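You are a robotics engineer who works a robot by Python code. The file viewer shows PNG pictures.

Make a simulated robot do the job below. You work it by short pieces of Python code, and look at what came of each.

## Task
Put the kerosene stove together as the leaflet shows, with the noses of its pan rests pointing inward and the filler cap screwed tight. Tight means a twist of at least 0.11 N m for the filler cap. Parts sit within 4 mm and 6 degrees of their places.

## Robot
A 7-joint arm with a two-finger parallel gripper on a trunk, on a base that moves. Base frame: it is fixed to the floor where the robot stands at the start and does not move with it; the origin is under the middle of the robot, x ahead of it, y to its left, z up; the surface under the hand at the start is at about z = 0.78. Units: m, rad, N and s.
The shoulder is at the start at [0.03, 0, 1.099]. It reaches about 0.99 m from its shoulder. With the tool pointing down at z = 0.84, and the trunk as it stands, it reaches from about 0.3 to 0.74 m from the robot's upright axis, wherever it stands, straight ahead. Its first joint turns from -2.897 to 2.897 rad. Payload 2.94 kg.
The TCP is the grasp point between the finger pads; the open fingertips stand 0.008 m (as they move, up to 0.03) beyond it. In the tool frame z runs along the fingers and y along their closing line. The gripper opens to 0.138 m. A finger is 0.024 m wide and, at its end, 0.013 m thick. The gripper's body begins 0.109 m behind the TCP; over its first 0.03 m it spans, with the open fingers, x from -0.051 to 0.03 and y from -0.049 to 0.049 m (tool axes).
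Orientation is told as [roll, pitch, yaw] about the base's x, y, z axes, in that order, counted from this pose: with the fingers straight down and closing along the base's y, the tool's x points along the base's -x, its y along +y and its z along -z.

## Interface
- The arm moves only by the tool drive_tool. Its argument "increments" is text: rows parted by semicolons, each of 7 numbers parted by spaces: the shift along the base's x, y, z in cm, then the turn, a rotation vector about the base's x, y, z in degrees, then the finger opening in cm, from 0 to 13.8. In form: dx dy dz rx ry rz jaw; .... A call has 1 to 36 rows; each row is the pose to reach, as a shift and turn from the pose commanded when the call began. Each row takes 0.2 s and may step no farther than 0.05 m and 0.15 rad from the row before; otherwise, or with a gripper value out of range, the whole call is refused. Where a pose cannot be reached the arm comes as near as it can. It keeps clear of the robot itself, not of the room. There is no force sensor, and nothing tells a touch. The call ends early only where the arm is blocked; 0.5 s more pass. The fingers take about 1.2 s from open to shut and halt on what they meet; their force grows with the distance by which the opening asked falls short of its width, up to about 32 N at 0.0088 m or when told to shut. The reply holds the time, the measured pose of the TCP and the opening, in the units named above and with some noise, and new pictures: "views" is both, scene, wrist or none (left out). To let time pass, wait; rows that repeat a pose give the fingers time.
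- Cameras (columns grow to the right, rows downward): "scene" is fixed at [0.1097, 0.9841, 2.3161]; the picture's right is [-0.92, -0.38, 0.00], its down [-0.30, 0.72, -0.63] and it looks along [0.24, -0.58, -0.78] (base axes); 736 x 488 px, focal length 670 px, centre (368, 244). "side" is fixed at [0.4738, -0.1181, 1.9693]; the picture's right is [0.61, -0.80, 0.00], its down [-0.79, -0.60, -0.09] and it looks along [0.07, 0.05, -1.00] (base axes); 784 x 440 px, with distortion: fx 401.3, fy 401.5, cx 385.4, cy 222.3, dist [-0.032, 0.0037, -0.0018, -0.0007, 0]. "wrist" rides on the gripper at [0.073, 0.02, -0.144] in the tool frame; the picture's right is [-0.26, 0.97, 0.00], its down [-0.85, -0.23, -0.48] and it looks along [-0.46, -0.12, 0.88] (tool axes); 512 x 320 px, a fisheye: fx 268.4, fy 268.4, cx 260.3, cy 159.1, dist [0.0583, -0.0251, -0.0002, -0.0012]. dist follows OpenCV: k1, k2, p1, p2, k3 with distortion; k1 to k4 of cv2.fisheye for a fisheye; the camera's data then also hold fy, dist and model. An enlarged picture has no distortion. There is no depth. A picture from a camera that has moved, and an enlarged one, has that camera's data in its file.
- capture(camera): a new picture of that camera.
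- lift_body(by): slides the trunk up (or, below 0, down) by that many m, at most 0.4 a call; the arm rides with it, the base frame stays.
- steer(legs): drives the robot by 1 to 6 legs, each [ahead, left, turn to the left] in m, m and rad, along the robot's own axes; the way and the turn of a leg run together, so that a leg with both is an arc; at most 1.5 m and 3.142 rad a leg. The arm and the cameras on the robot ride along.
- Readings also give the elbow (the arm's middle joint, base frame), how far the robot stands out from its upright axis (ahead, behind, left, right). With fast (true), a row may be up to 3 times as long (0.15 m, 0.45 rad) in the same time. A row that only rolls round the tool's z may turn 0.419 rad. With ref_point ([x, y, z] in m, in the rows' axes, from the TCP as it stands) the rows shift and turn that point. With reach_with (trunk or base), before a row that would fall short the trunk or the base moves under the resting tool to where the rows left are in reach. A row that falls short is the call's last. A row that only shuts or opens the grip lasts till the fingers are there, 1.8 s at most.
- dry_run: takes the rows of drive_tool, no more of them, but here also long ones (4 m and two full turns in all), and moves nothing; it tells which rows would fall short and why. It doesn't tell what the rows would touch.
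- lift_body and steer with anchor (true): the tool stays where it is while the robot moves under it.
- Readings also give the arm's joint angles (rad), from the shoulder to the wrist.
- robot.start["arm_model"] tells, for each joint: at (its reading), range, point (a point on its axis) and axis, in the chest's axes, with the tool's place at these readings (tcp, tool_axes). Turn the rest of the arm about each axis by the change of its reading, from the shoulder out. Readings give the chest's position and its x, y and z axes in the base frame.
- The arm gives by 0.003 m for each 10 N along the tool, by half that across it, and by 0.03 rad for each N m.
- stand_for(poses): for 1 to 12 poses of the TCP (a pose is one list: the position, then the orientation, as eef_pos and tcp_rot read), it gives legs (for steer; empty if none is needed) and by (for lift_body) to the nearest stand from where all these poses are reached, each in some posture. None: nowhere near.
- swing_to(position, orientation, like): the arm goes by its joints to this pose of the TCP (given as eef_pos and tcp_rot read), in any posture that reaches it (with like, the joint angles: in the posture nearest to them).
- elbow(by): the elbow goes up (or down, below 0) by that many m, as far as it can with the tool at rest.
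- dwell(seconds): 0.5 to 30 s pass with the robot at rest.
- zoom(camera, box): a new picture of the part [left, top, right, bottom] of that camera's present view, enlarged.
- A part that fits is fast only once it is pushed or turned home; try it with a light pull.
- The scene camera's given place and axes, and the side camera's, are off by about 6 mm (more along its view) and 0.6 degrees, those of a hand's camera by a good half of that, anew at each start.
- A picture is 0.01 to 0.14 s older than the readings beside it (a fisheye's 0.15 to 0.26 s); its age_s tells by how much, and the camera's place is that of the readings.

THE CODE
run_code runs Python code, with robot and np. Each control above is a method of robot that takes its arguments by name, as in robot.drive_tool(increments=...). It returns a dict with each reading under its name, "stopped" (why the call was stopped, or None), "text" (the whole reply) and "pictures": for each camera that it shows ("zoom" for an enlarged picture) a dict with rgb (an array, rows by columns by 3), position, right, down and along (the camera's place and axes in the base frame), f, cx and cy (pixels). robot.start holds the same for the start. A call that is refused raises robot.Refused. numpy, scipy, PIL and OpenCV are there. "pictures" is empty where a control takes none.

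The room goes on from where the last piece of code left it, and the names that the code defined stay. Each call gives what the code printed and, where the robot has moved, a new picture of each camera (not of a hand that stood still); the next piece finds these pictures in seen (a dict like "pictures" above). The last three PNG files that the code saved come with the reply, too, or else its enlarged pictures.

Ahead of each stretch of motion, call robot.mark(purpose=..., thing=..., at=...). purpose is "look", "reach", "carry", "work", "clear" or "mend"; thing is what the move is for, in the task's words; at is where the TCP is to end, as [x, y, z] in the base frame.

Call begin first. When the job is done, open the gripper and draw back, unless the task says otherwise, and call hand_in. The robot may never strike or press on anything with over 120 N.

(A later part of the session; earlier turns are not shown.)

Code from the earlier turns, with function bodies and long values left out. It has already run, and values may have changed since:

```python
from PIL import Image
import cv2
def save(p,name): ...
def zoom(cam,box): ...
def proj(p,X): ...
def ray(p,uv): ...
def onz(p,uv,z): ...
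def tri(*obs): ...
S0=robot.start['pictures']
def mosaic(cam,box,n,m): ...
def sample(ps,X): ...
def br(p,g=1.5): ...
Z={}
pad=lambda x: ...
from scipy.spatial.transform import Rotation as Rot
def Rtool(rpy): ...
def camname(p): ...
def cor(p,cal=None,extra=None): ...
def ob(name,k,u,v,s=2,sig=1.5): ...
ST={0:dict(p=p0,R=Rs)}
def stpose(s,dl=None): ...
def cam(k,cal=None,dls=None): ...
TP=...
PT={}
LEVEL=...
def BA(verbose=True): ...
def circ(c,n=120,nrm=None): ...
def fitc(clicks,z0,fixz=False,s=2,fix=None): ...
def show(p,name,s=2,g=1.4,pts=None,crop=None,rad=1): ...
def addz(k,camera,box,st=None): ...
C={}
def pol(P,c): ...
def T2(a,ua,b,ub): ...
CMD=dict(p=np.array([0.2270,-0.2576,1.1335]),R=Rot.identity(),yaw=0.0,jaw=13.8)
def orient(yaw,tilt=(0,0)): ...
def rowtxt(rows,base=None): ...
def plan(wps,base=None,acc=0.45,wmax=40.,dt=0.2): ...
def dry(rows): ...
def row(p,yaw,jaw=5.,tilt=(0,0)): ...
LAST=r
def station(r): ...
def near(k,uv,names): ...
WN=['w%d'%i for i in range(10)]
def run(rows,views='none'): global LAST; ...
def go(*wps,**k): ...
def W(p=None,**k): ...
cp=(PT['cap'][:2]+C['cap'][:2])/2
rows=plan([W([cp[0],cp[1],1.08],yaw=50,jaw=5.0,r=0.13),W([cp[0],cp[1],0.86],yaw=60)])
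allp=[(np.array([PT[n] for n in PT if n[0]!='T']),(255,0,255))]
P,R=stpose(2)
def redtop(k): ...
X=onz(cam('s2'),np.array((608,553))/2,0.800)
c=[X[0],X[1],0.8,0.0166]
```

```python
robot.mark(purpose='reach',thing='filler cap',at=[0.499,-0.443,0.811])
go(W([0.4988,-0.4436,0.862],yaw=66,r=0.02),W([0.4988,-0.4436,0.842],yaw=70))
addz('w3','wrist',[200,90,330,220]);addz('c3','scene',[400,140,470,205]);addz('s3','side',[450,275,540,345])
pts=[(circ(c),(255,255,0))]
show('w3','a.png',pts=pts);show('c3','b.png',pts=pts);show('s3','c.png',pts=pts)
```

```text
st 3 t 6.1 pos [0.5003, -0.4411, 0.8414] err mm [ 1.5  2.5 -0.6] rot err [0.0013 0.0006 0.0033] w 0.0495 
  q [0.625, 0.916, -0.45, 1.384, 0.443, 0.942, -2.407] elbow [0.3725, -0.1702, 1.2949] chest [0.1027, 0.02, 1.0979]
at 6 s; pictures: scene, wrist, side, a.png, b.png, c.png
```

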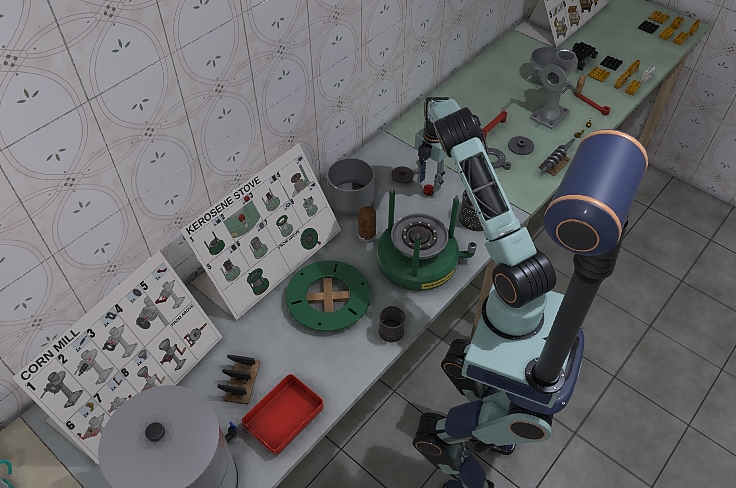

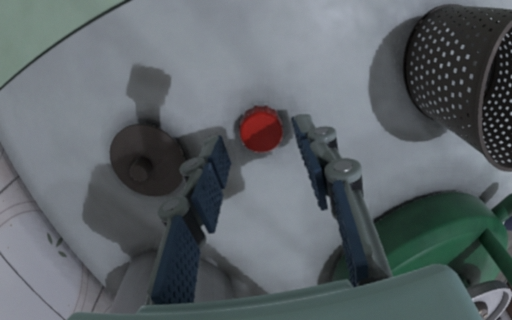

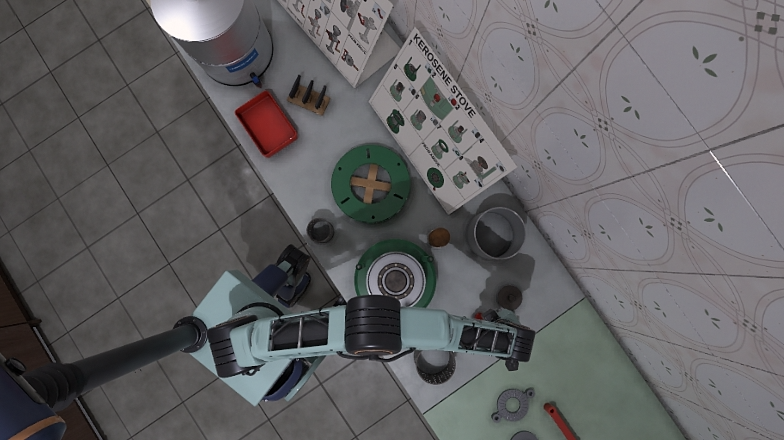

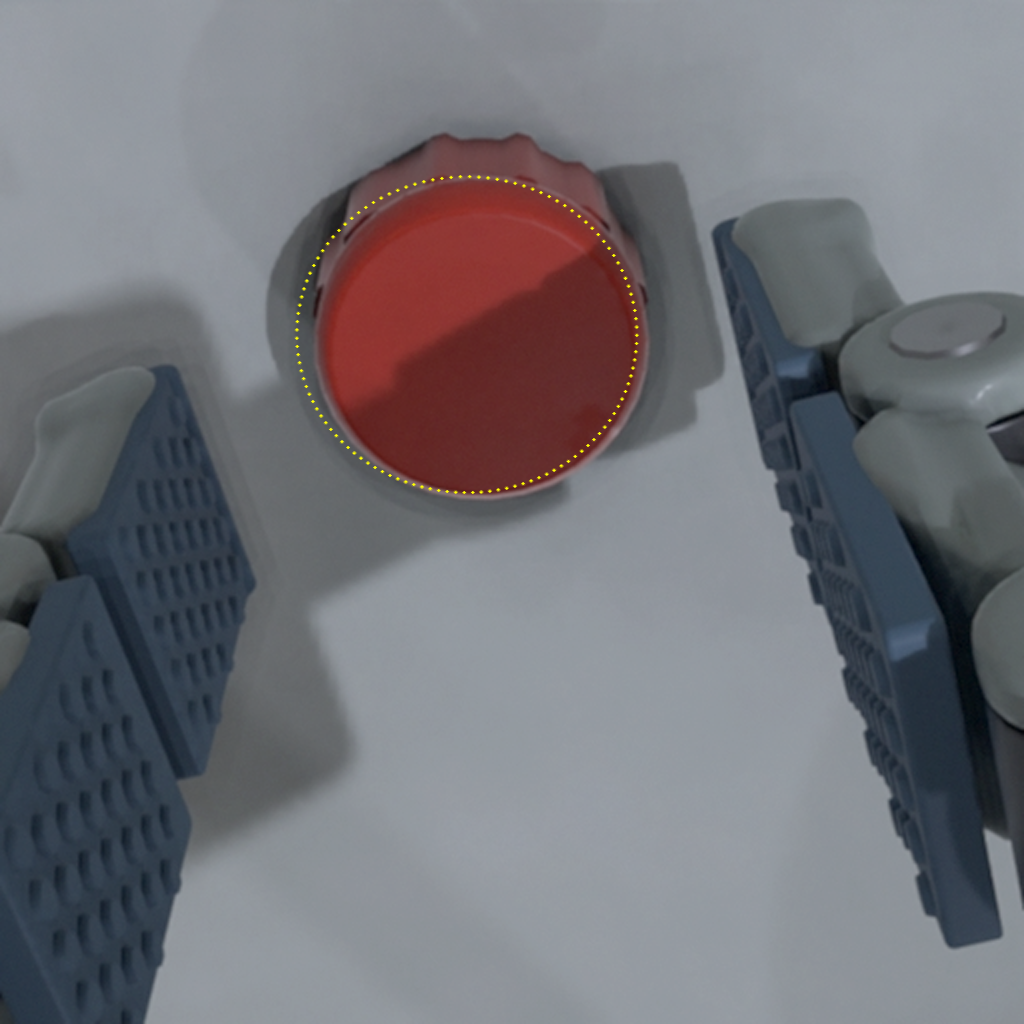

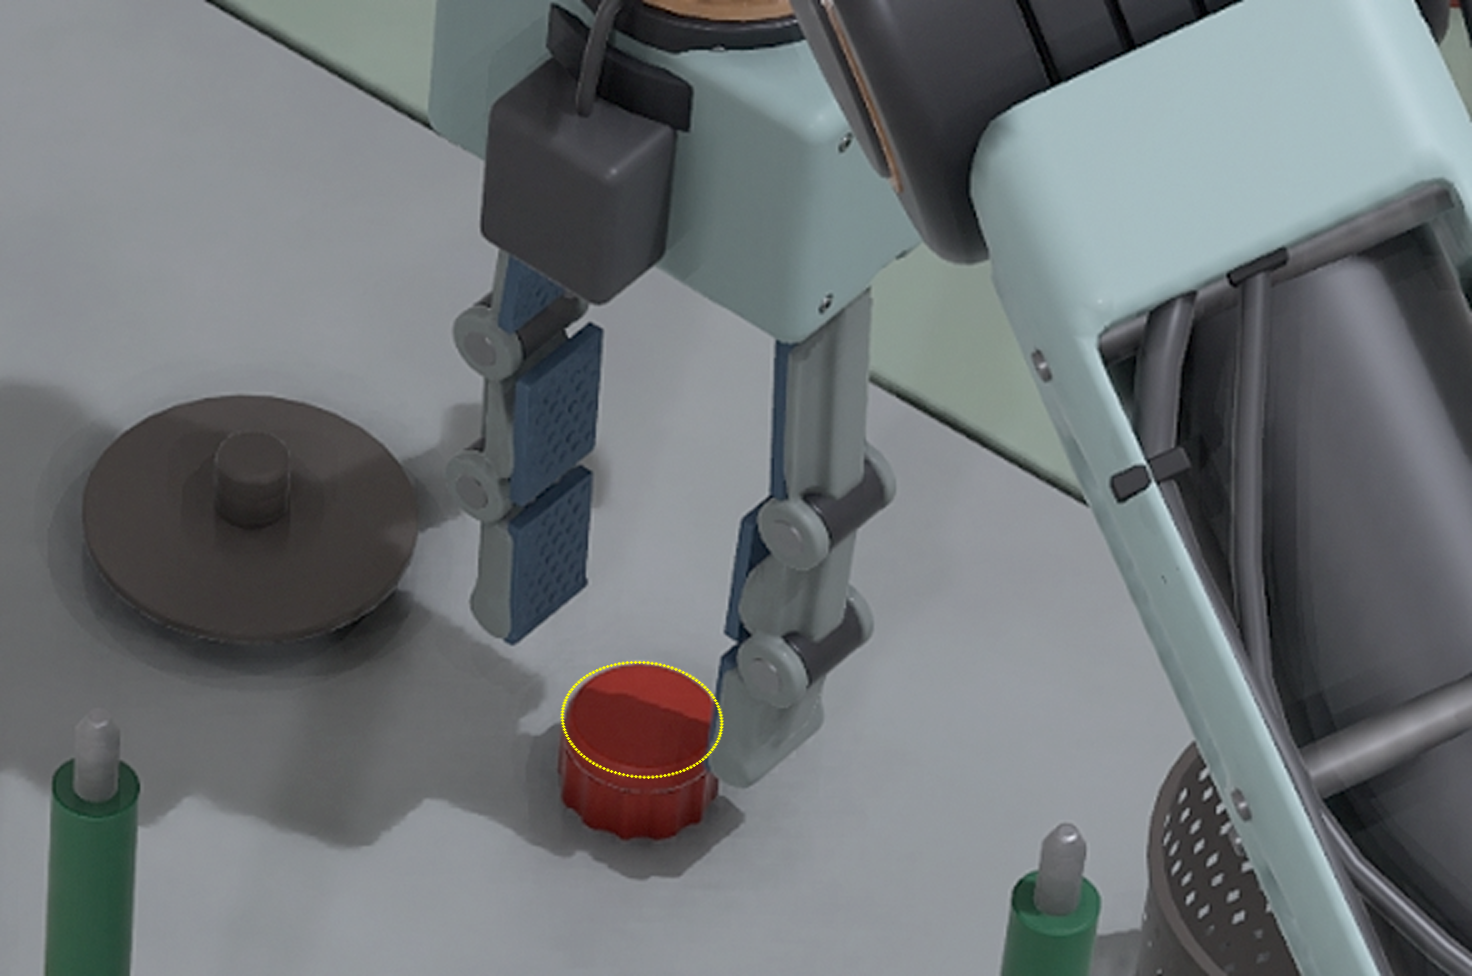

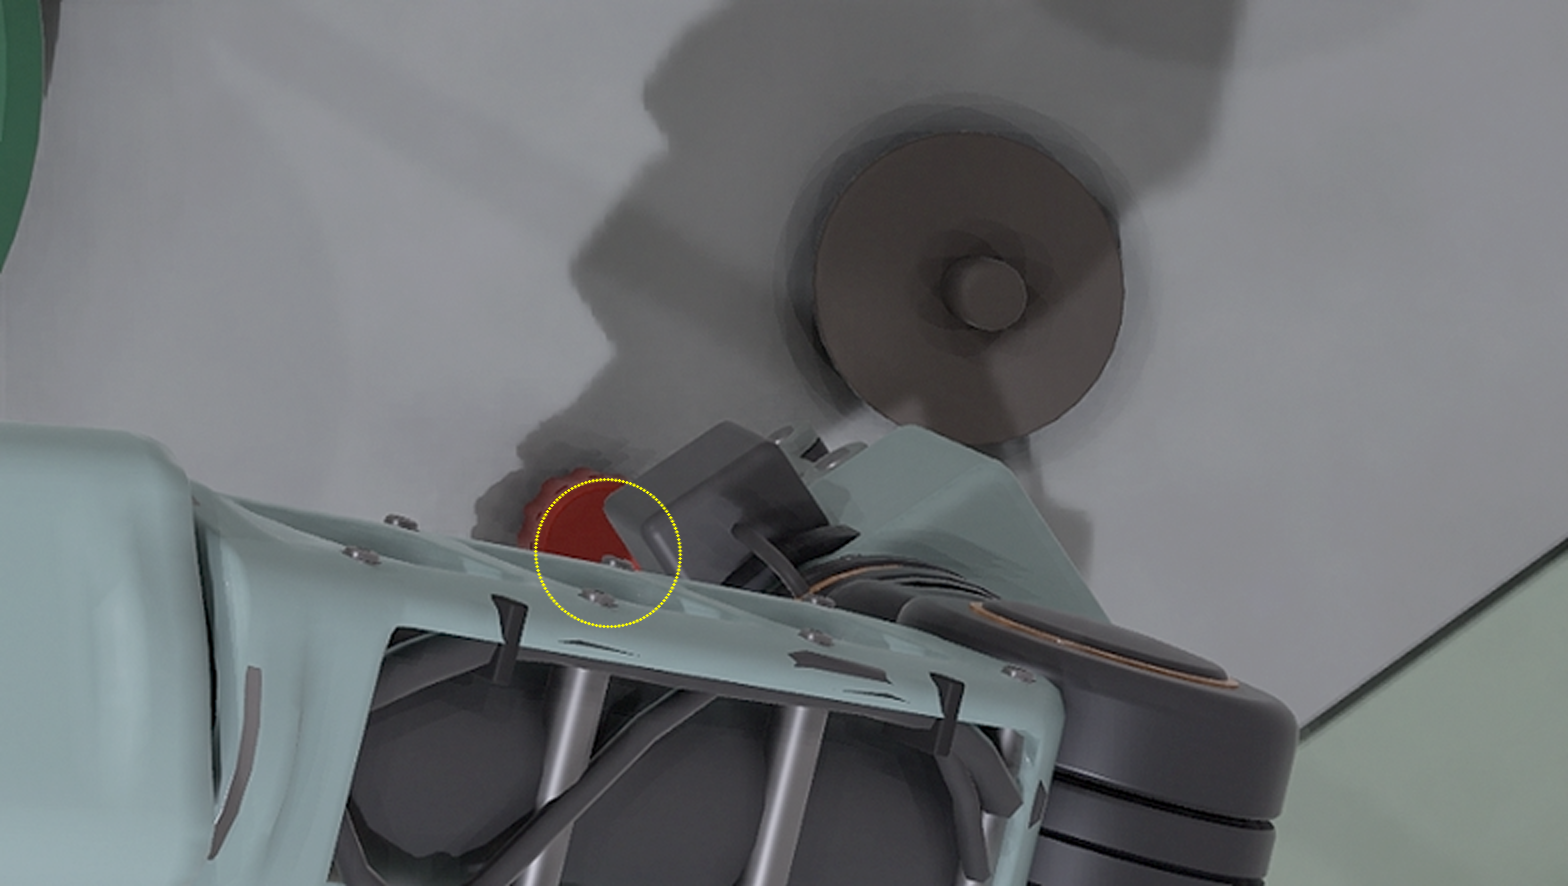

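```python
addz('w3b','wrist',[200,90,330,220]); print(redtop('w3'),redtop('w3b'))
for n,sx,sy in [('T50mm',-1,-1),('T50mp',1,-1),('T50pp',1,1),('T50pm',-1,1)]: TP[n]=([sx*.0118,sy*.0256,.0272],[.0003,.0005,.002])
for n,k,u,v in [('T50mm','w3',254,584),('T50mm','c3',511,644),('T50mp','w3',174,367),('T50mp','c3',587,584),('T50pp','w3',714,226),('T50mm','c2b',673,349),('T50mp','c2b',760,303),('T50pm','c2b',834,487),('T50pm','s2',765,793),('T50mm','s2',977,703),
   ('cap2','s2',608,553),('cap2','c2b',643,719),('cap2','w3',481,352),('knob','s2',992,294),('knob','c2b',253,457)]: ob(n,k,u,v,sig=3)
LEVEL+= [['cap','cap2'],['T50mm','T50mp','T50pp','T50pm']]
sd=BA()
for n in ['cap2','T50mm','T50mp','T50pp','T50pm','neck','knob']: print(n,PT[n],sd[2][n])
for s in ST: print(s,ST[s].get('d'))
P,R=stpose(3); print(P, R.T@(PT['cap2']-P))
C['cap2']=fitc({'c2b':[(640,838)],},0.78,fix={0:PT['cap2'][0],1:PT['cap2'][1],3:0.017})
```

```text
(np.float64(240.7058358153388), np.float64(163.18037974683546), np.int64(21488)) (np.float64(240.6792593281846), np.float64(163.1574858099935), np.int64(21494))
cost 35.75471658968666 329 153
scene [ 0.0039  0.0001 -0.0033 -0.0024 -0.0047  0.0016] [0.0015 0.0014 0.0021 0.0027 0.003  0.004 ]
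side [-0.0027 -0.0019 -0.0026 -0.0009 -0.0008  0.001 ] [0.002  0.0017 0.0018 0.0018 0.0021 0.0018]
wrist [ 0.0074  0.002   0.0001 -0.001  -0.003  -0.0022] [0.0017 0.0016 0.0019 0.0004 0.0004 0.0007]
bad [('cap', 'wr_r', array([-0.9,  2.9]))]
cap2 [ 0.4991 -0.4418  0.8   ] [0.0005 0.0005 0.001 ]
T50mm [-0.0118 -0.0254  0.0282] [0.0002 0.0003 0.0007]
T50mp [ 0.0119 -0.0252  0.0281] [0.0002 0.0003 0.0007]
T50pp [0.012  0.0254 0.0283] [0.0003 0.0003 0.0008]
T50pm [-0.0118  0.0258  0.0282] [0.0003 0.0004 0.0008]
neck [ 0.2977 -0.2252  0.8604] [0.0005 0.0005 0.0012]
knob [ 0.5993 -0.4755  0.8079] [0.0006 0.0009 0.0014]
0 [-0.0004 -0.0001  0.0004  0.0002 -0.     -0.0002]
1 [ 0.0007  0.0004 -0.0001 -0.0002  0.0003  0.    ]
2 [ 0.     -0.      0.      0.      0.0001  0.    ]
3 [-0.0001 -0.     -0.     -0.     -0.0004  0.0001]
[ 0.5003 -0.4415  0.8415] [0.0007 0.0009 0.0415]
[ 0.4991 -0.4418  0.7821  0.017 ] rms mm 0.00
at 6 s; pictures: 072_zoom.png
```

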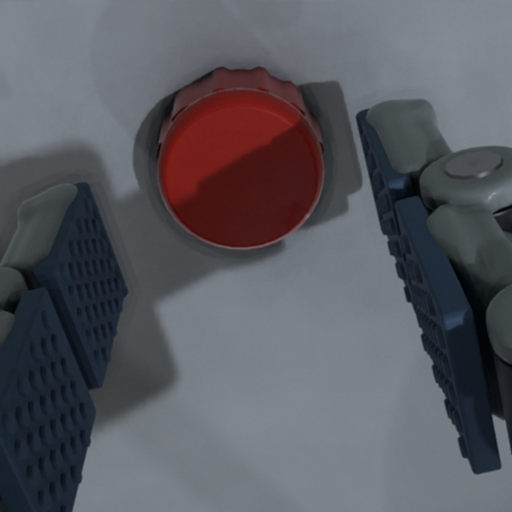

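```python
def grip(j,n=1):
    return run([(CMD['p'].copy(),CMD['yaw'],j,CMD.get('tilt',(0,0)))]*n)
g=CMD['p']+np.array([-0.0012,-0.0003,0]); g[2]=0.8135
rows=plan([W(g,v=0.08)]); rows+=[(g,70,3.0,(0,0))]
run(rows)
addz('w4','wrist',[205,95,325,215]);addz('c4','scene',[400,140,470,205])
show('w4','a.png');show('c4','b.png')
nk=PT['neck']
rows=plan([W([g[0],g[1],0.95],r=0.05),W([0.33,-0.37,0.96],yaw=90,r=0.08),W([nk[0]-0.02,nk[1]-0.04,0.94],yaw=100,r=0.03),W([nk[0],nk[1],0.915],yaw=100)])
dry(rows)
```

```text
st 4 t 7.5 pos [0.4987, -0.4423, 0.8125] err mm [ 1.1  1.6 -1. ] rot err [ 0.0032 -0.0001  0.0013] w 0.0324 
  q [0.639, 0.96, -0.428, 1.384, 0.454, 0.897, -2.414] elbow [0.3761, -0.1774, 1.2817] chest [0.1027, 0.0199, 1.0979]
every row is in reach
at 8 s; pictures: scene, wrist, side, a.png, b.png
```

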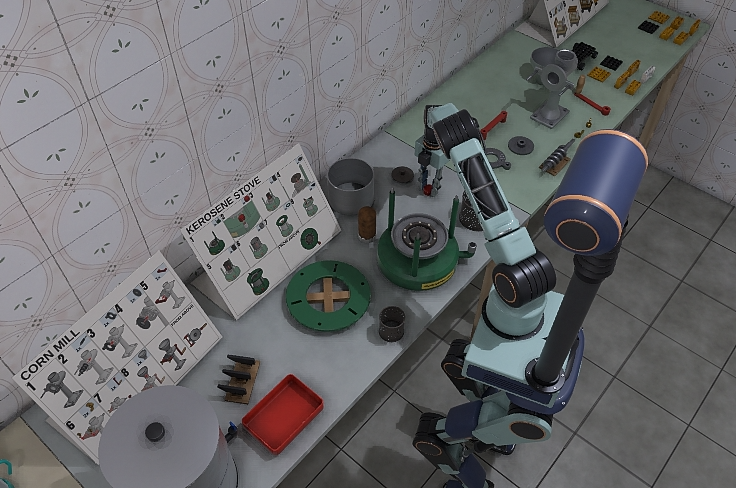

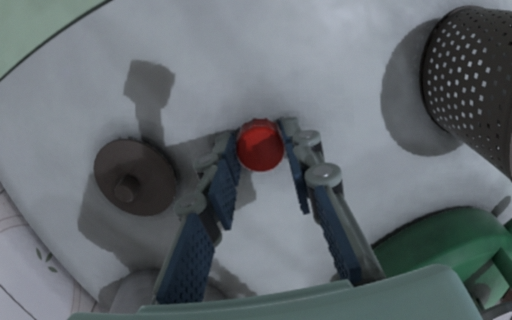

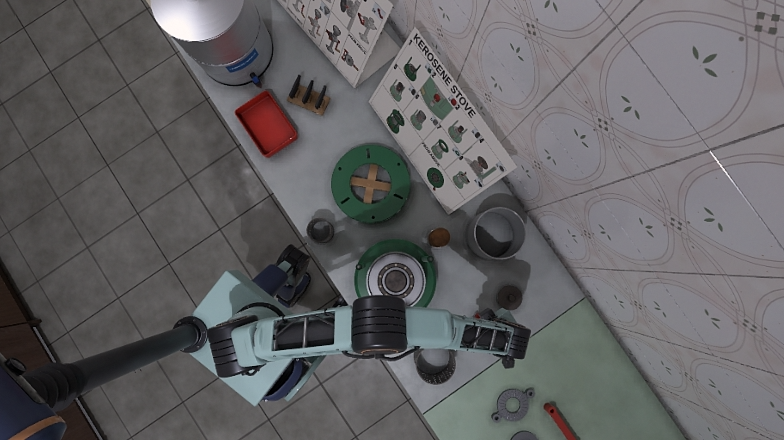

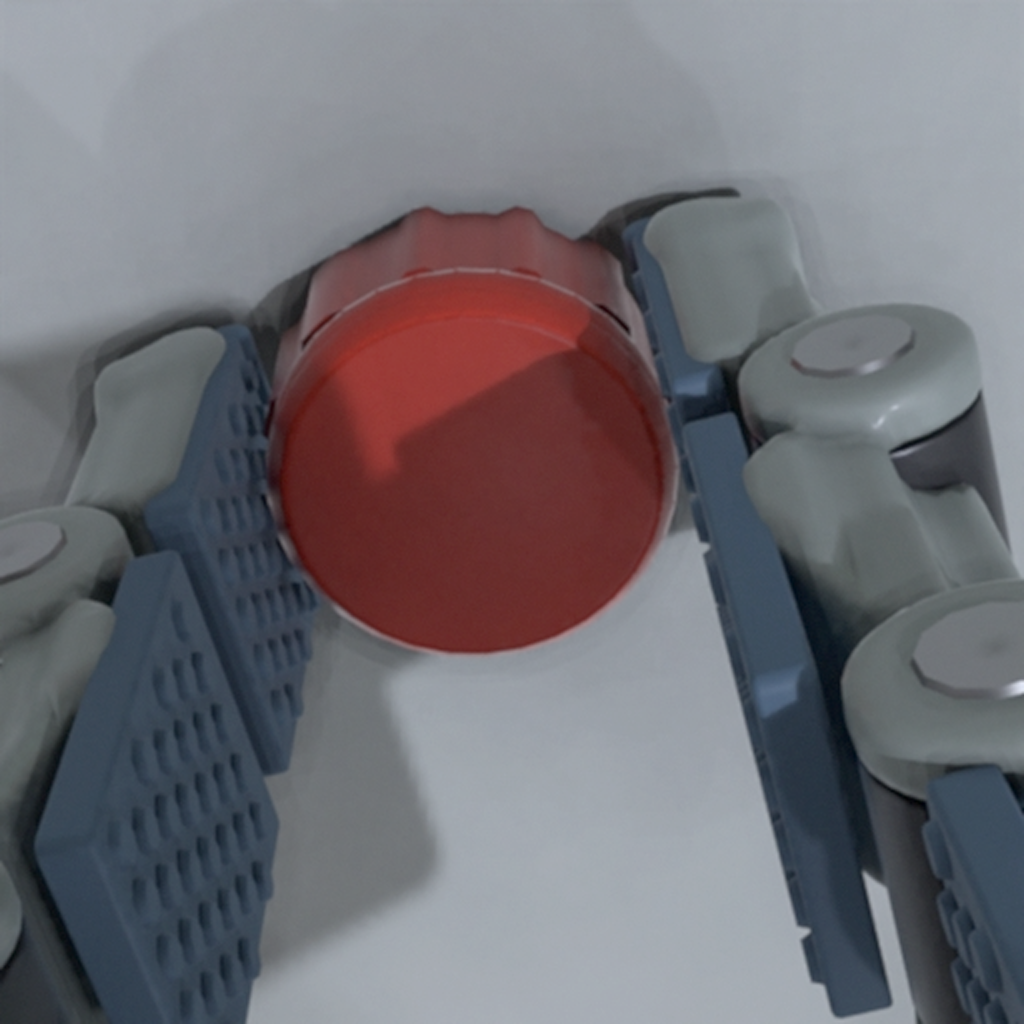

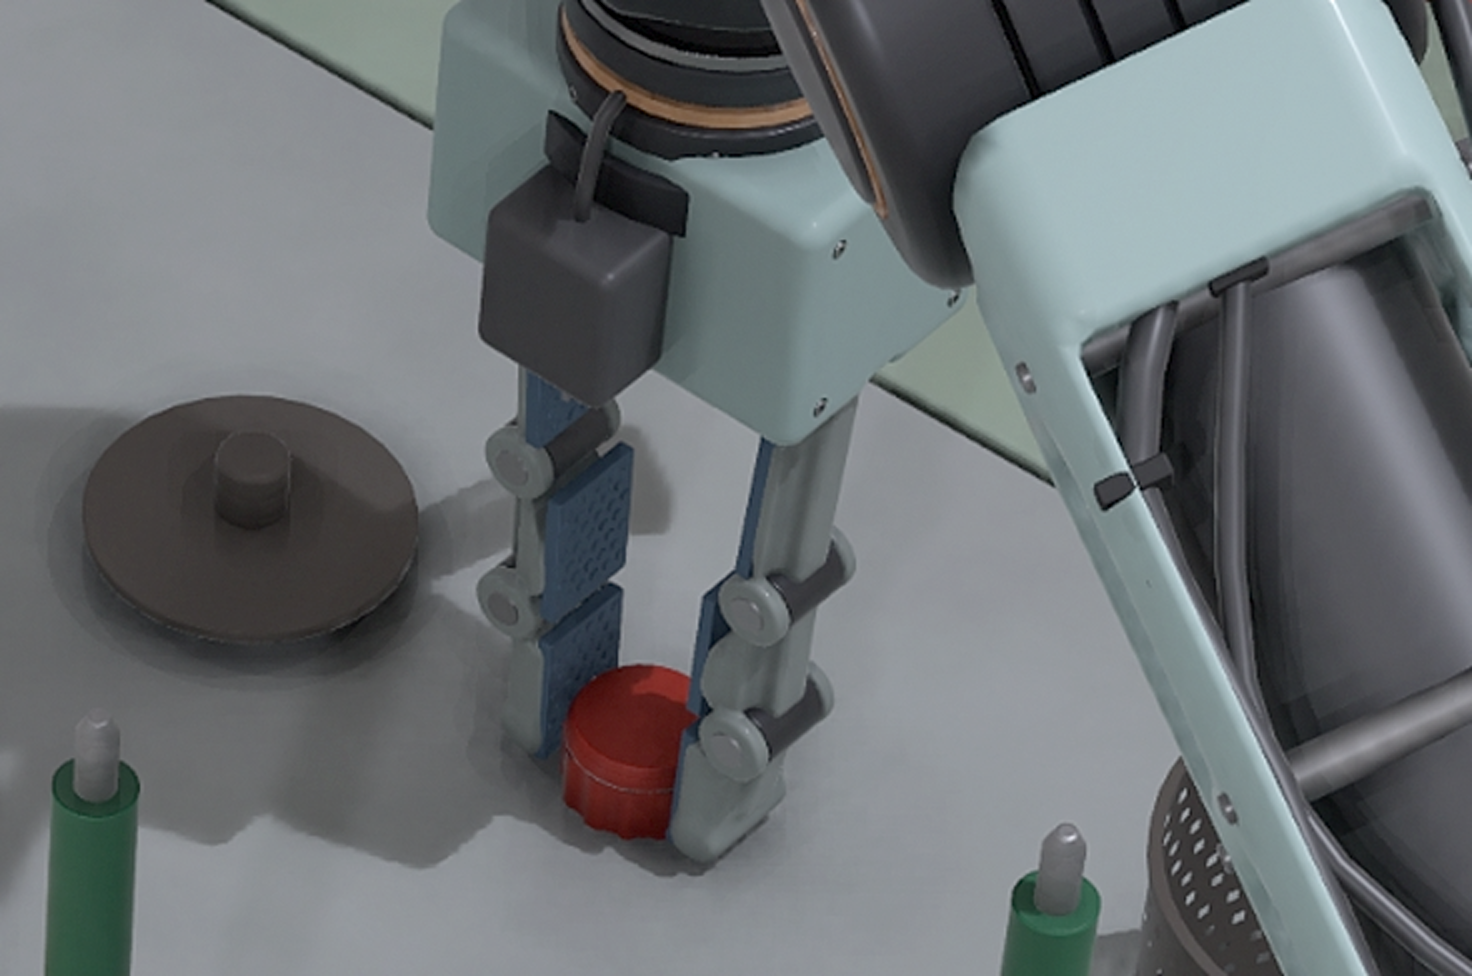

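```python
robot.mark(purpose='carry',thing='filler cap',at=[0.298,-0.225,0.885])
off=np.array([0.0011,0.0016,-0.0005])
t=np.array([nk[0],nk[1],0.905])-off
rows=plan([W([g[0],g[1],0.95],r=0.07),W([0.34,-0.35,0.955],yaw=90,r=0.08),W([t[0]-0.003,t[1]-0.006,0.945],yaw=105,r=0.03),W(t,yaw=105,v=0.08)])
r=dry(rows)
if 'every row' in r['text']:
    run(rows)
    addz('w5','wrist',[205,95,325,215]);addz('c5','scene',[435,205,505,275]);addz('s5','side',[335,300,425,360])
    pts=[(circ([*PT['neck'],0.0102],60),(255,255,0))]
    show('w5','a.png',pts=pts);show('c5','b.png',pts=pts);show('s5','c.png',pts=pts)
```

```text
every row is in reach
st 5 t 10.7 pos [0.2975, -0.2245, 0.9039] err mm [ 0.9  2.3 -1.6] rot err [-0.0017 -0.0015  0.0004] w 0.0324 
  q [0.524, 0.131, -0.475, 2.45, 0.11, 0.574, -2.92] elbow [0.1901, -0.0323, 1.4508] chest [0.1029, 0.0197, 1.0978]
at 11 s; pictures: scene, wrist, side, a.png, b.png, c.png
```

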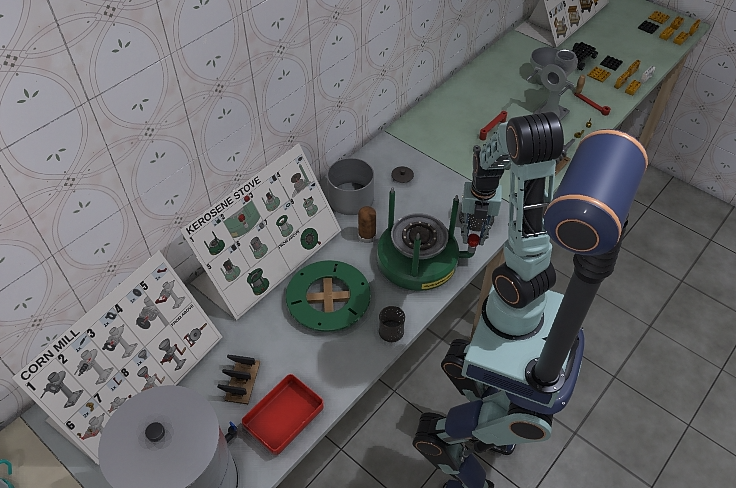

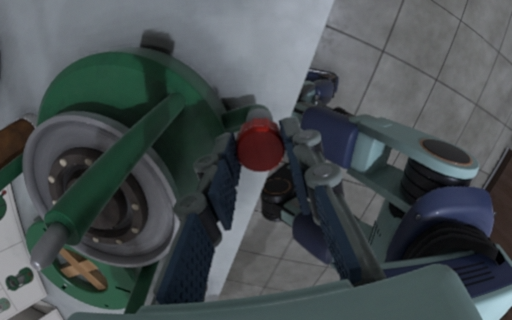

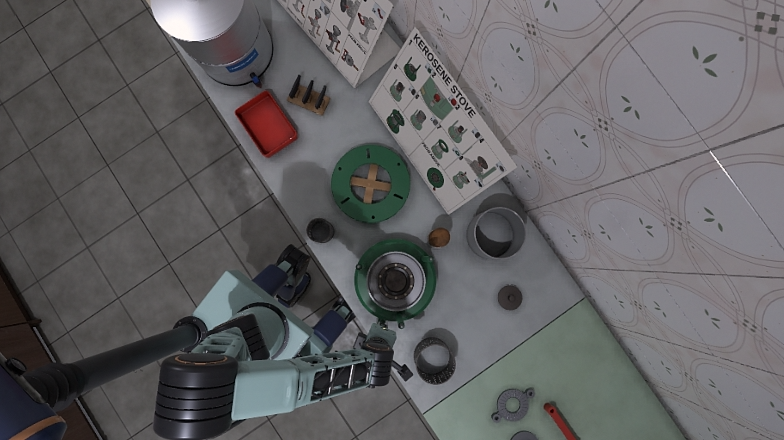

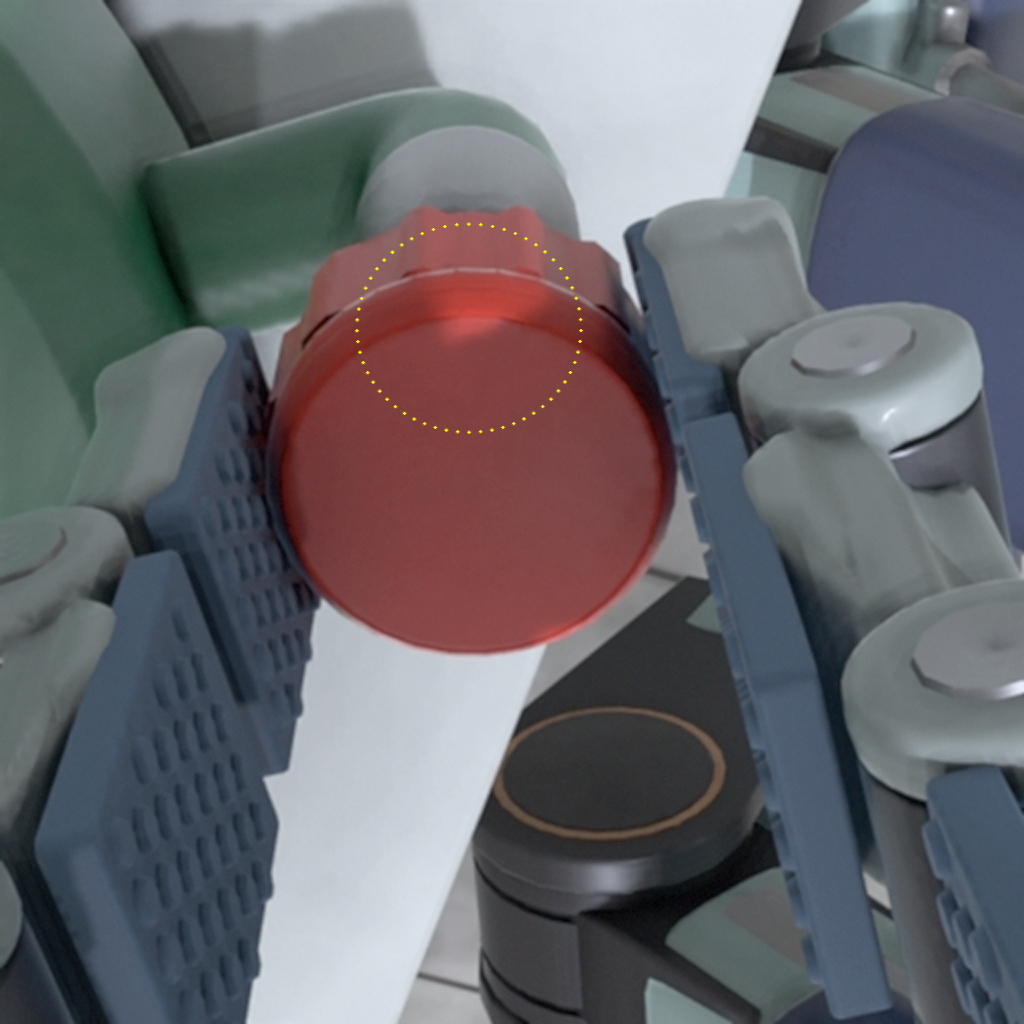

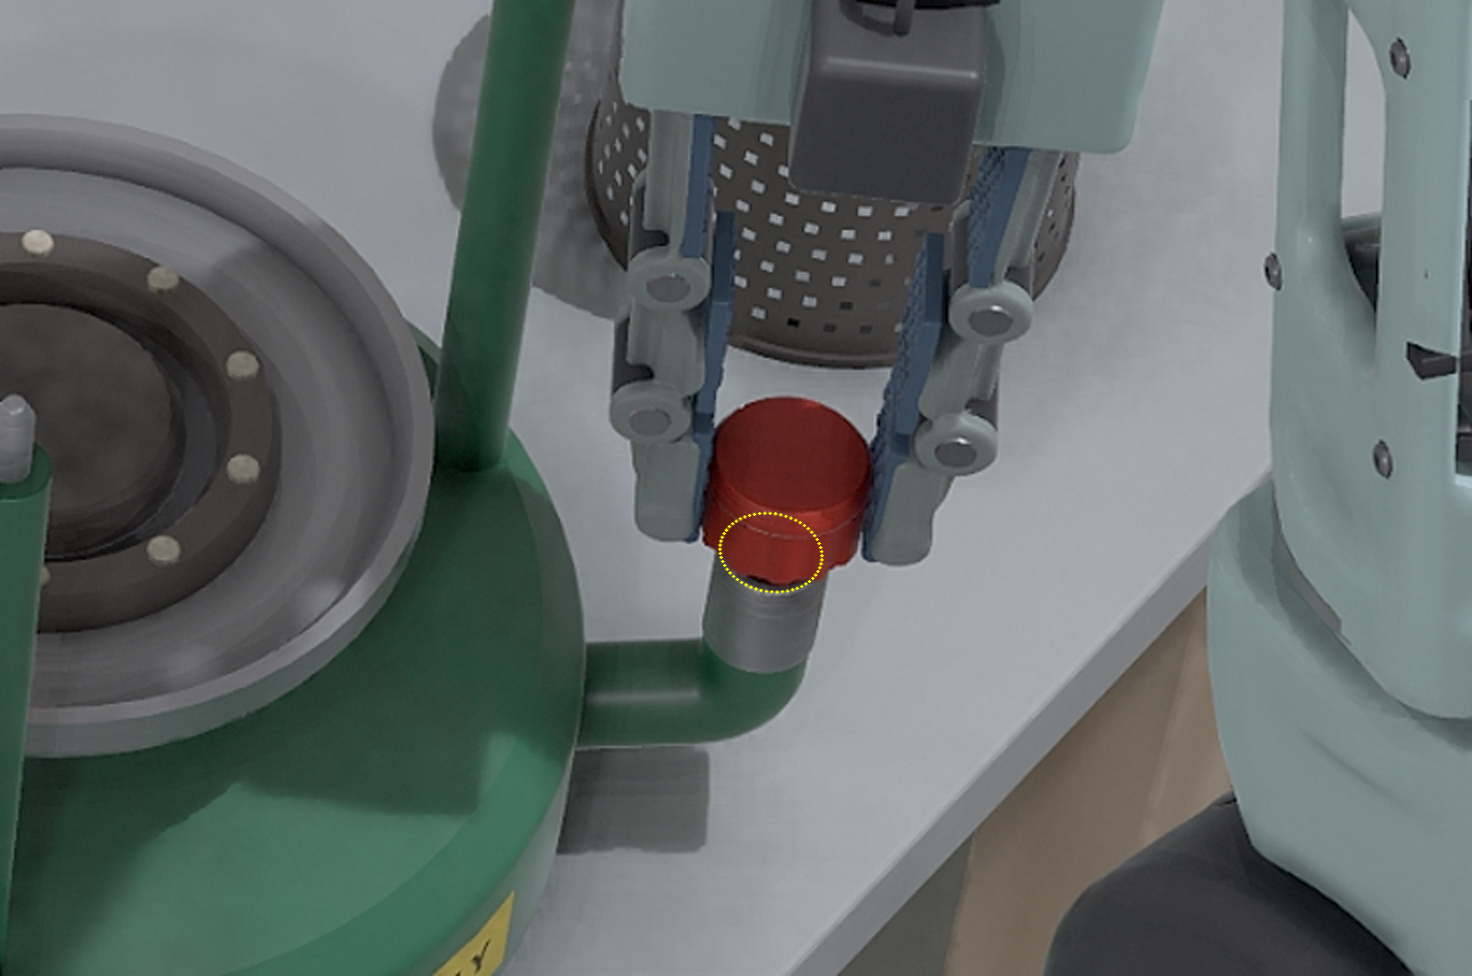

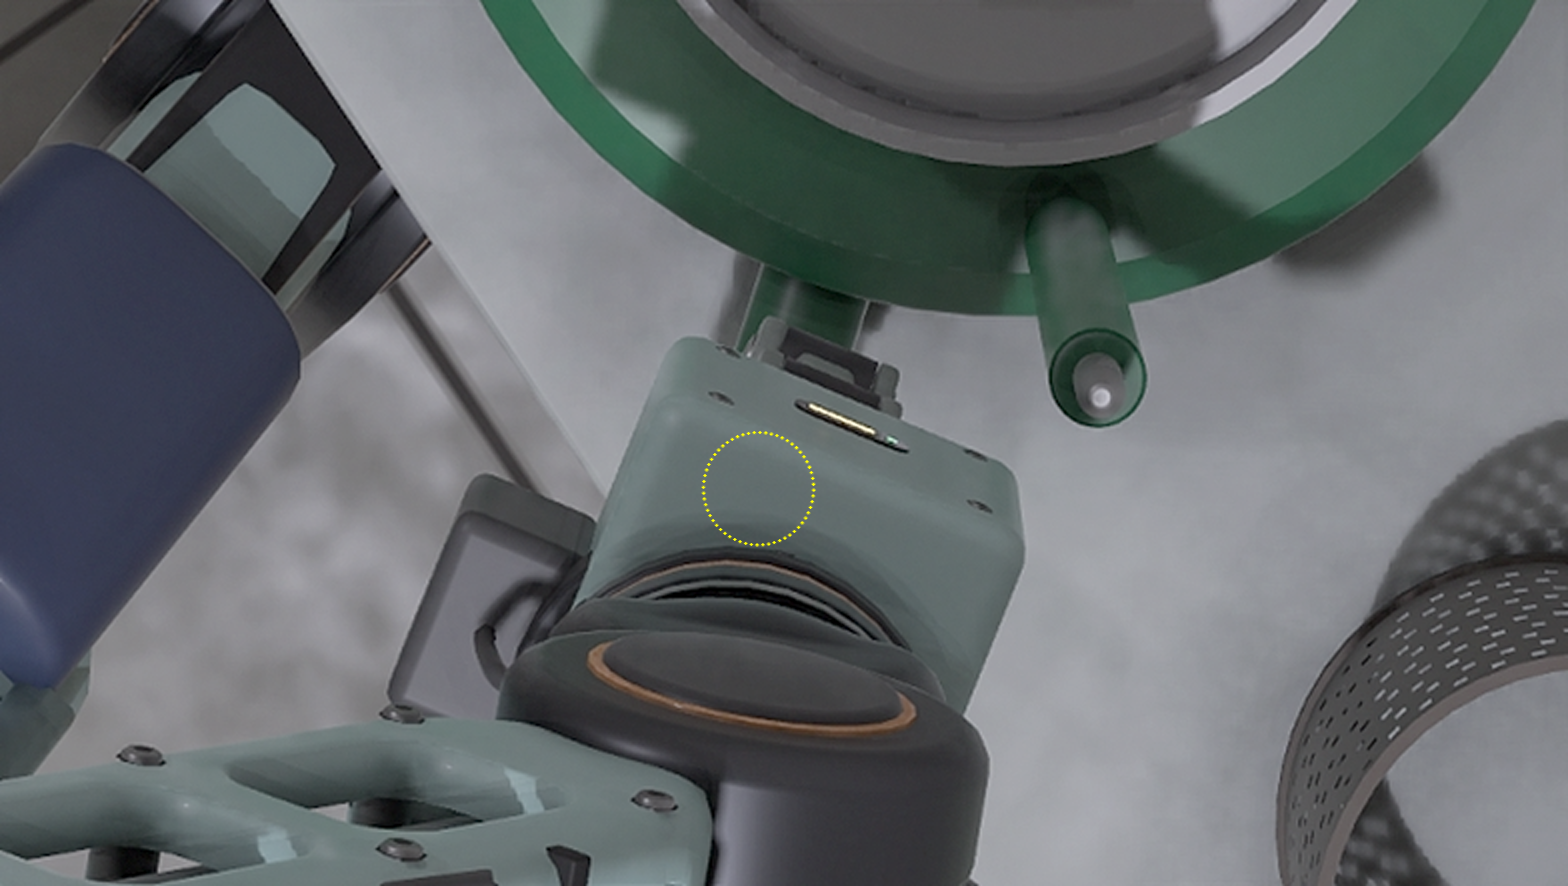

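```python
addz('w5b','wrist',[25,130,185,290])
X=T2('w5',(472,482),'c5',(792,456)); P,R=stpose(5); print('cap top in tool',R.T@(X-P))
cn=fitc({'w5':[(467,126),(358,215),(578,215),(400,152),(540,155)],'c5':[(755,672),(703,630),(814,640)]},0.84)
print(PT['neck'])
show('w5b','a.png',pts=[(np.array([PT[n] for n in PT if n[0]!='T']),(255,0,255))])
```

```text
[ 0.2973 -0.2251  0.8911] [0.0001 0.0001]
cap top in tool [0.0005 0.0003 0.0128]
[ 0.2976 -0.2253  0.8359  0.0113] rms mm 0.26
[ 0.2977 -0.2252  0.8604]
at 11 s; pictures: a.png
```

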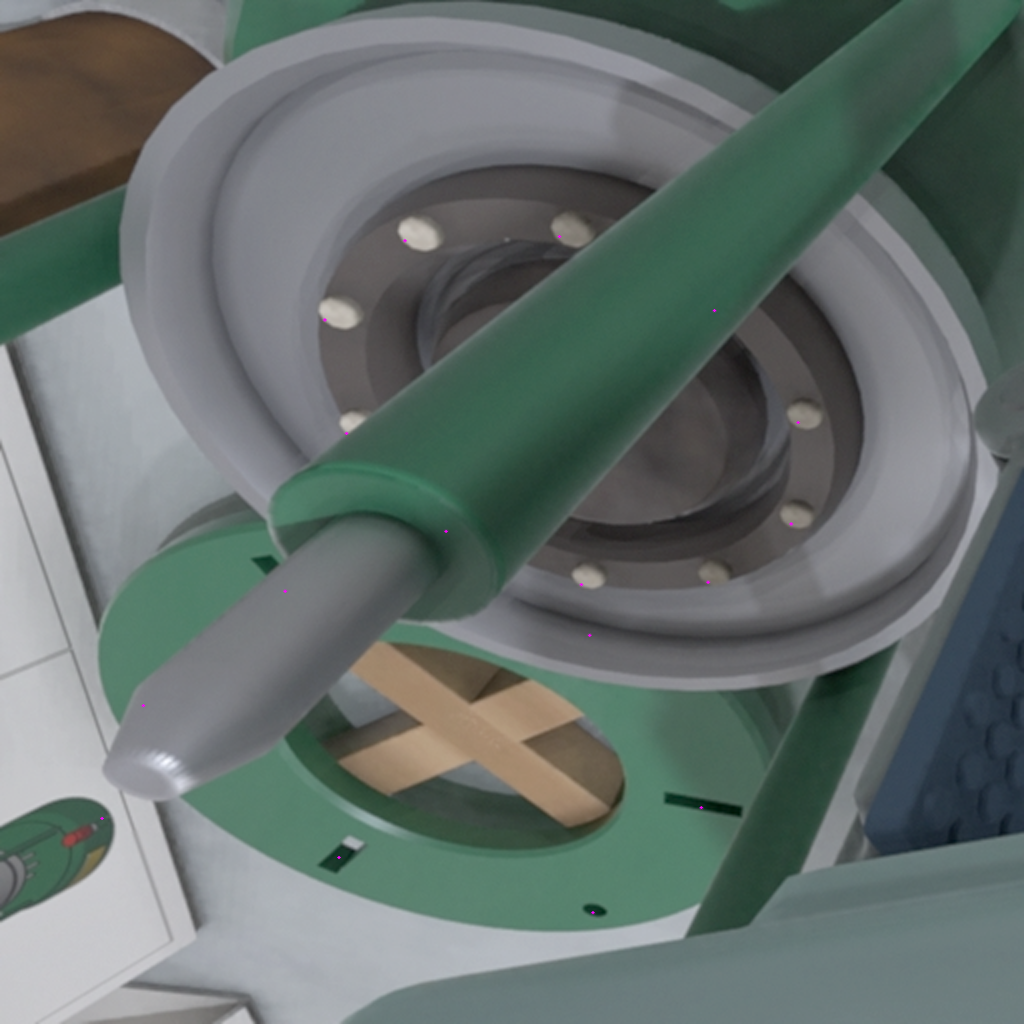

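```python
for uv in [(416,236),(568,232),(337,314),(802,416),(795,516),(713,574),(587,578)]: ob(near('w5b',uv,WN),'w5b',*uv,sig=4)
ob('hC','w5b',595,910,sig=2);ob('s3','w5b',343,854,sig=3);ob('pinB','w5b',140,778,sig=10)
TP['Tcap']=([0,0,0.0128],[.002,.0005,.002]); ob('Tcap','w5',472,482,sig=3);ob('Tcap','c5',792,456,sig=2)
t=CMD['p']+np.array([0.0002,-0.0002,0]); t[2]=0.8825
go(W(t,v=0.03))
addz('w6','wrist',[205,95,325,215]);addz('c6','scene',[435,205,505,275])
show('w6','a.png');show('c6','b.png')
sd=BA()
for n in ['neck','knob','pinA','pinB','pinC','Tcap']: print(n,PT[n],sd[2][n])
```

```text
st 6 t 11.7 pos [0.2975, -0.2256, 0.8836] err mm [0.7 1.4 1.1] rot err [-0.0012 -0.0034  0.0004] w 0.0324 
  q [0.557, 0.197, -0.45, 2.463, 0.178, 0.506, -2.986] elbow [0.2113, -0.0451, 1.4443] chest [0.1024, 0.0202, 1.098]
cost 39.69720398859726 362 162
scene [ 0.0047  0.0007 -0.0036 -0.0041 -0.0025 -0.0008] [0.0014 0.0013 0.0017 0.0026 0.0026 0.0037]
side [-0.0035 -0.0025 -0.0026 -0.0002 -0.002  -0.    ] [0.0018 0.0016 0.0016 0.0017 0.0019 0.0016]
wrist [ 0.0088  0.0016 -0.0003 -0.0009 -0.0027 -0.0029] [0.0014 0.0011 0.0016 0.0003 0.0004 0.0006]
bad [('cap', 'wr_r', array([-0.6,  3.4]))]
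neck [ 0.2974 -0.2253  0.8593] [0.0004 0.0004 0.0011]
knob [ 0.5996 -0.4759  0.807 ] [0.0006 0.0008 0.0013]
pinA [ 0.5356 -0.2046  1.0117] [0.0006 0.0006 0.0008]
pinB [ 0.3671 -0.245   1.0114] [0.0004 0.0004 0.0007]
pinC [ 0.4161 -0.0785  1.0119] [0.0006 0.0006 0.0009]
Tcap [0.0001 0.0001 0.0136] [0.0004 0.0003 0.0008]
at 12 s; pictures: scene, wrist, side, a.png, b.png
```

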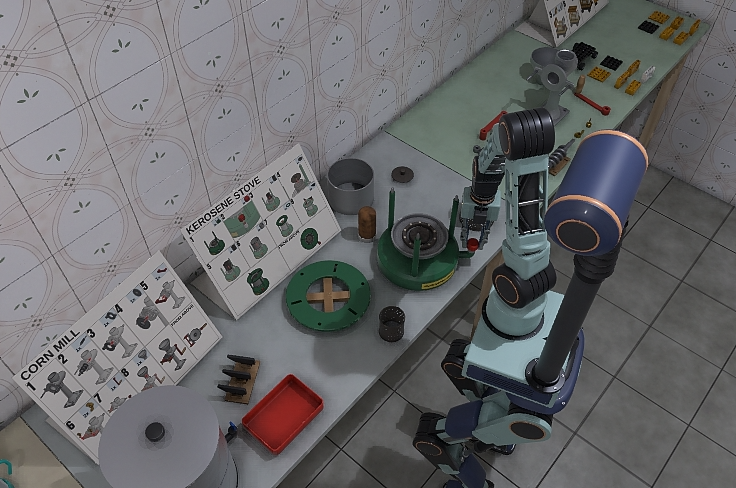

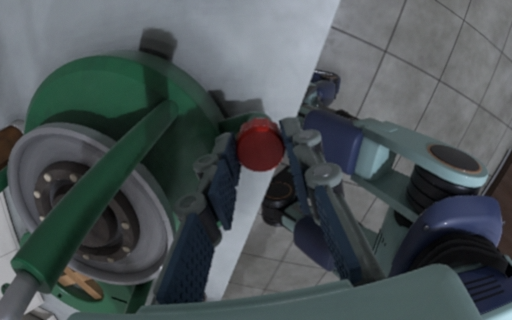

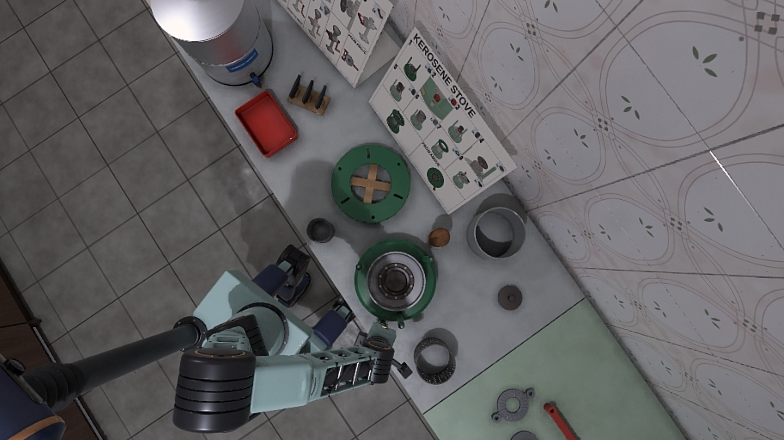

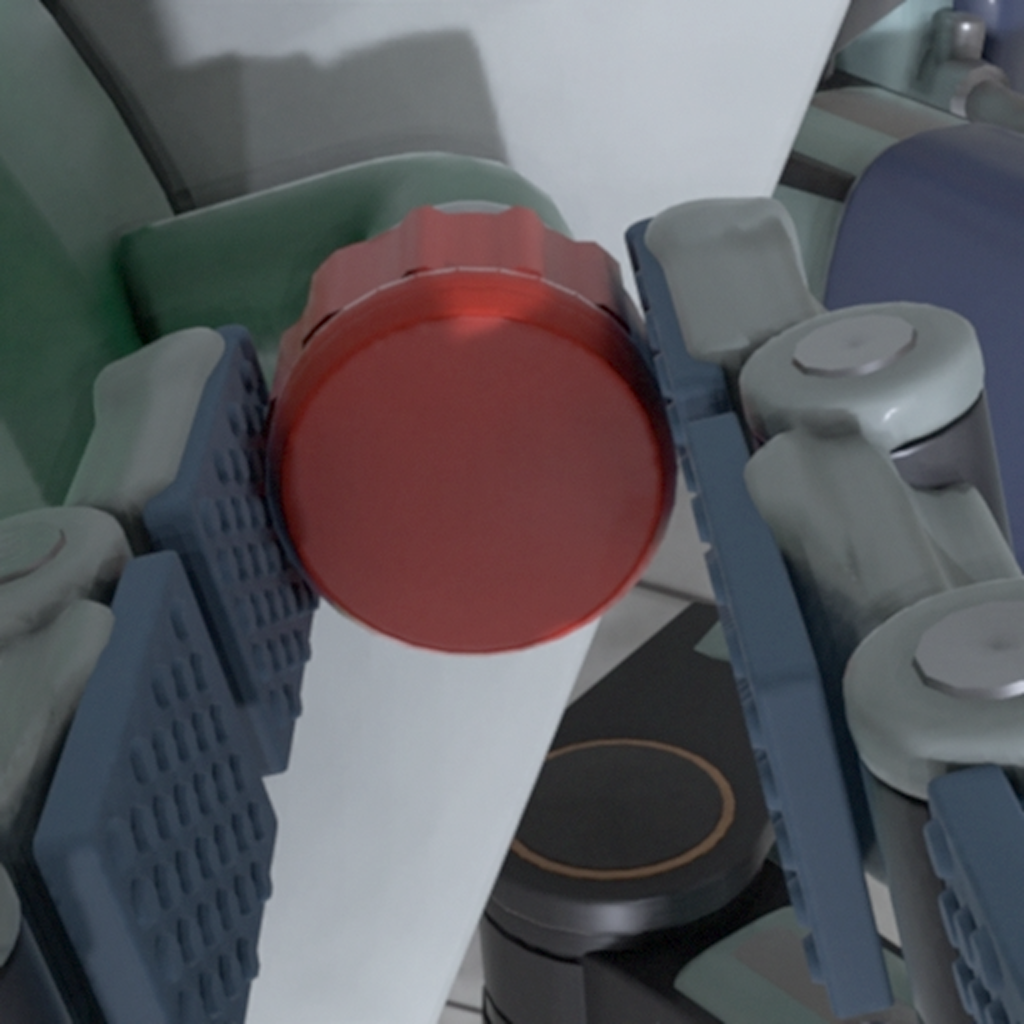

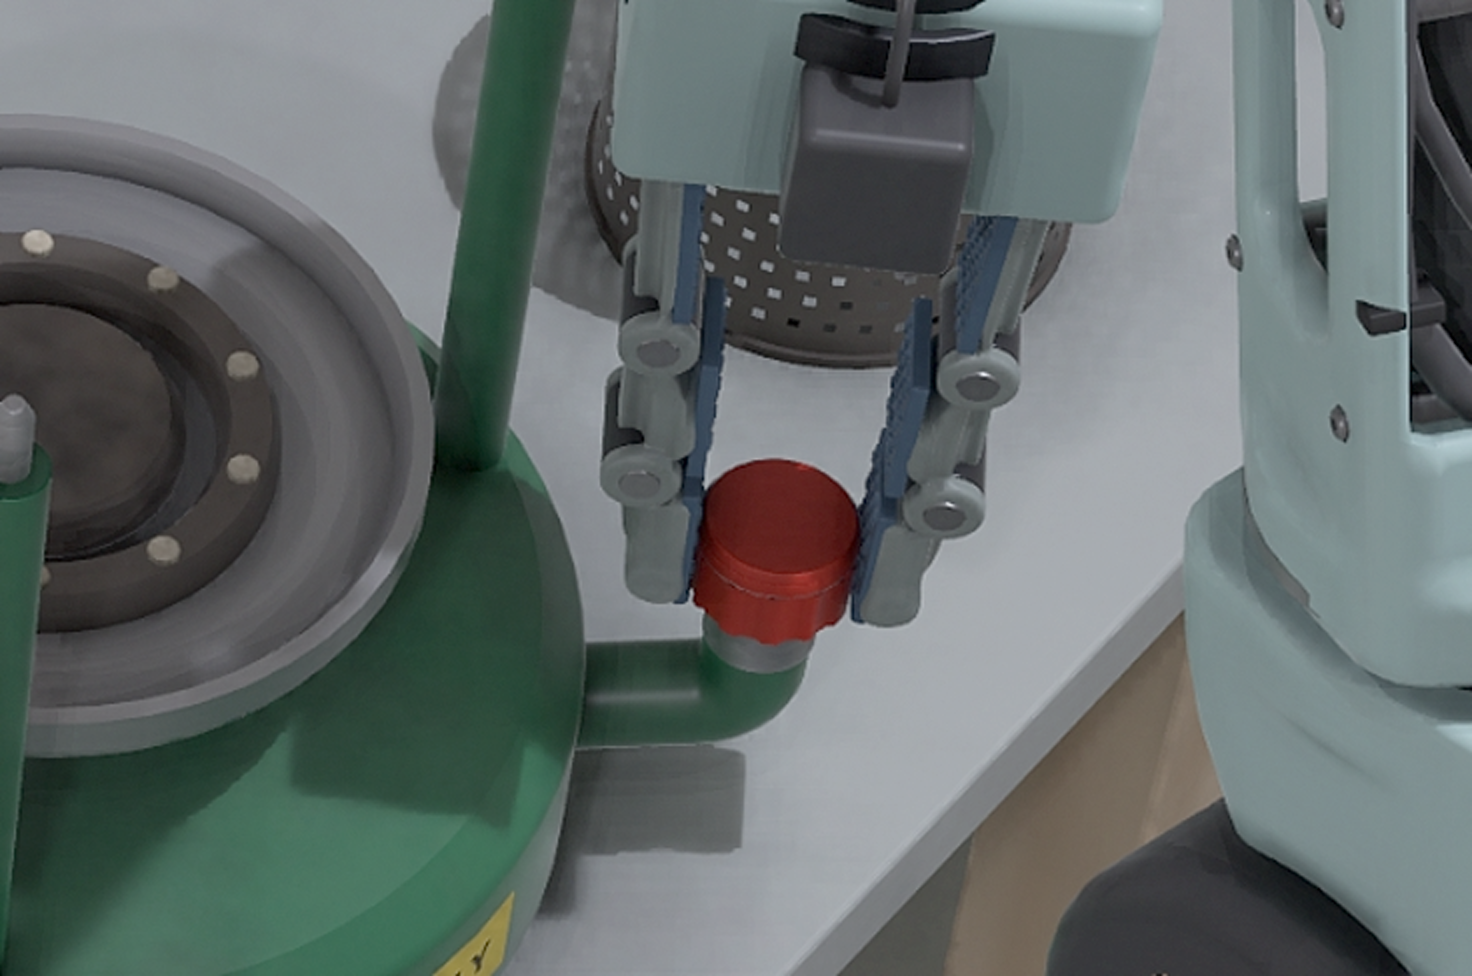

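```python
def shift(k1,k2,box,s=2):
    l,t,r,b=[int(a/s) for a in box]
    f=lambda k:cv2.GaussianBlur(cv2.cvtColor(np.asarray(Z[k]['rgb']),cv2.COLOR_RGB2GRAY).astype(np.float32),(0,0),0.8)
    a=f(k1)[t:b,l:r];c=f(k2)[t:b,l:r]
    Wm=np.eye(2,3,dtype=np.float32)
    try:
        cc,Wm=cv2.findTransformECC(a,c,Wm,cv2.MOTION_TRANSLATION,(3,100,1e-6),None,1); return np.round(Wm[:,2]*s,2),round(cc,3)
    except Exception as e: return None
addz('c6b','scene',[435,205,505,275])
for b in [(0,200,300,620),(580,620,700,770),(430,880,530,970),(420,0,600,200)]: print(shift('c5','c6',b),shift('c5','c6b',b))
print(shift('c6','c6b',(690,450,870,650)))
X=T2('w6',(472,481),'c6',(782,517))
print(shift('w5','w6',(260,200,690,660)))
```

```text
(array([-0.03,  0.1 ], dtype=float32), 0.999) (array([-0.  ,  0.09], dtype=float32), 0.999)
(array([-0.15,  0.01], dtype=float32), 0.998) (array([-0.07, -0.01], dtype=float32), 0.998)
(array([-0.  ,  0.01], dtype=float32), 0.999) (array([-0.01,  0.03], dtype=float32), 0.999)
(array([0.04, 0.08], dtype=float32), 1.0) (array([0.03, 0.07], dtype=float32), 1.0)
(array([-0.  ,  0.01], dtype=float32), 1.0)
[ 0.2972 -0.2259  0.8702] [0.0003 0.0003]
(array([0.59, 0.55], dtype=float32), 0.903)
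at 12 s; pictures: 089_zoom.png
```

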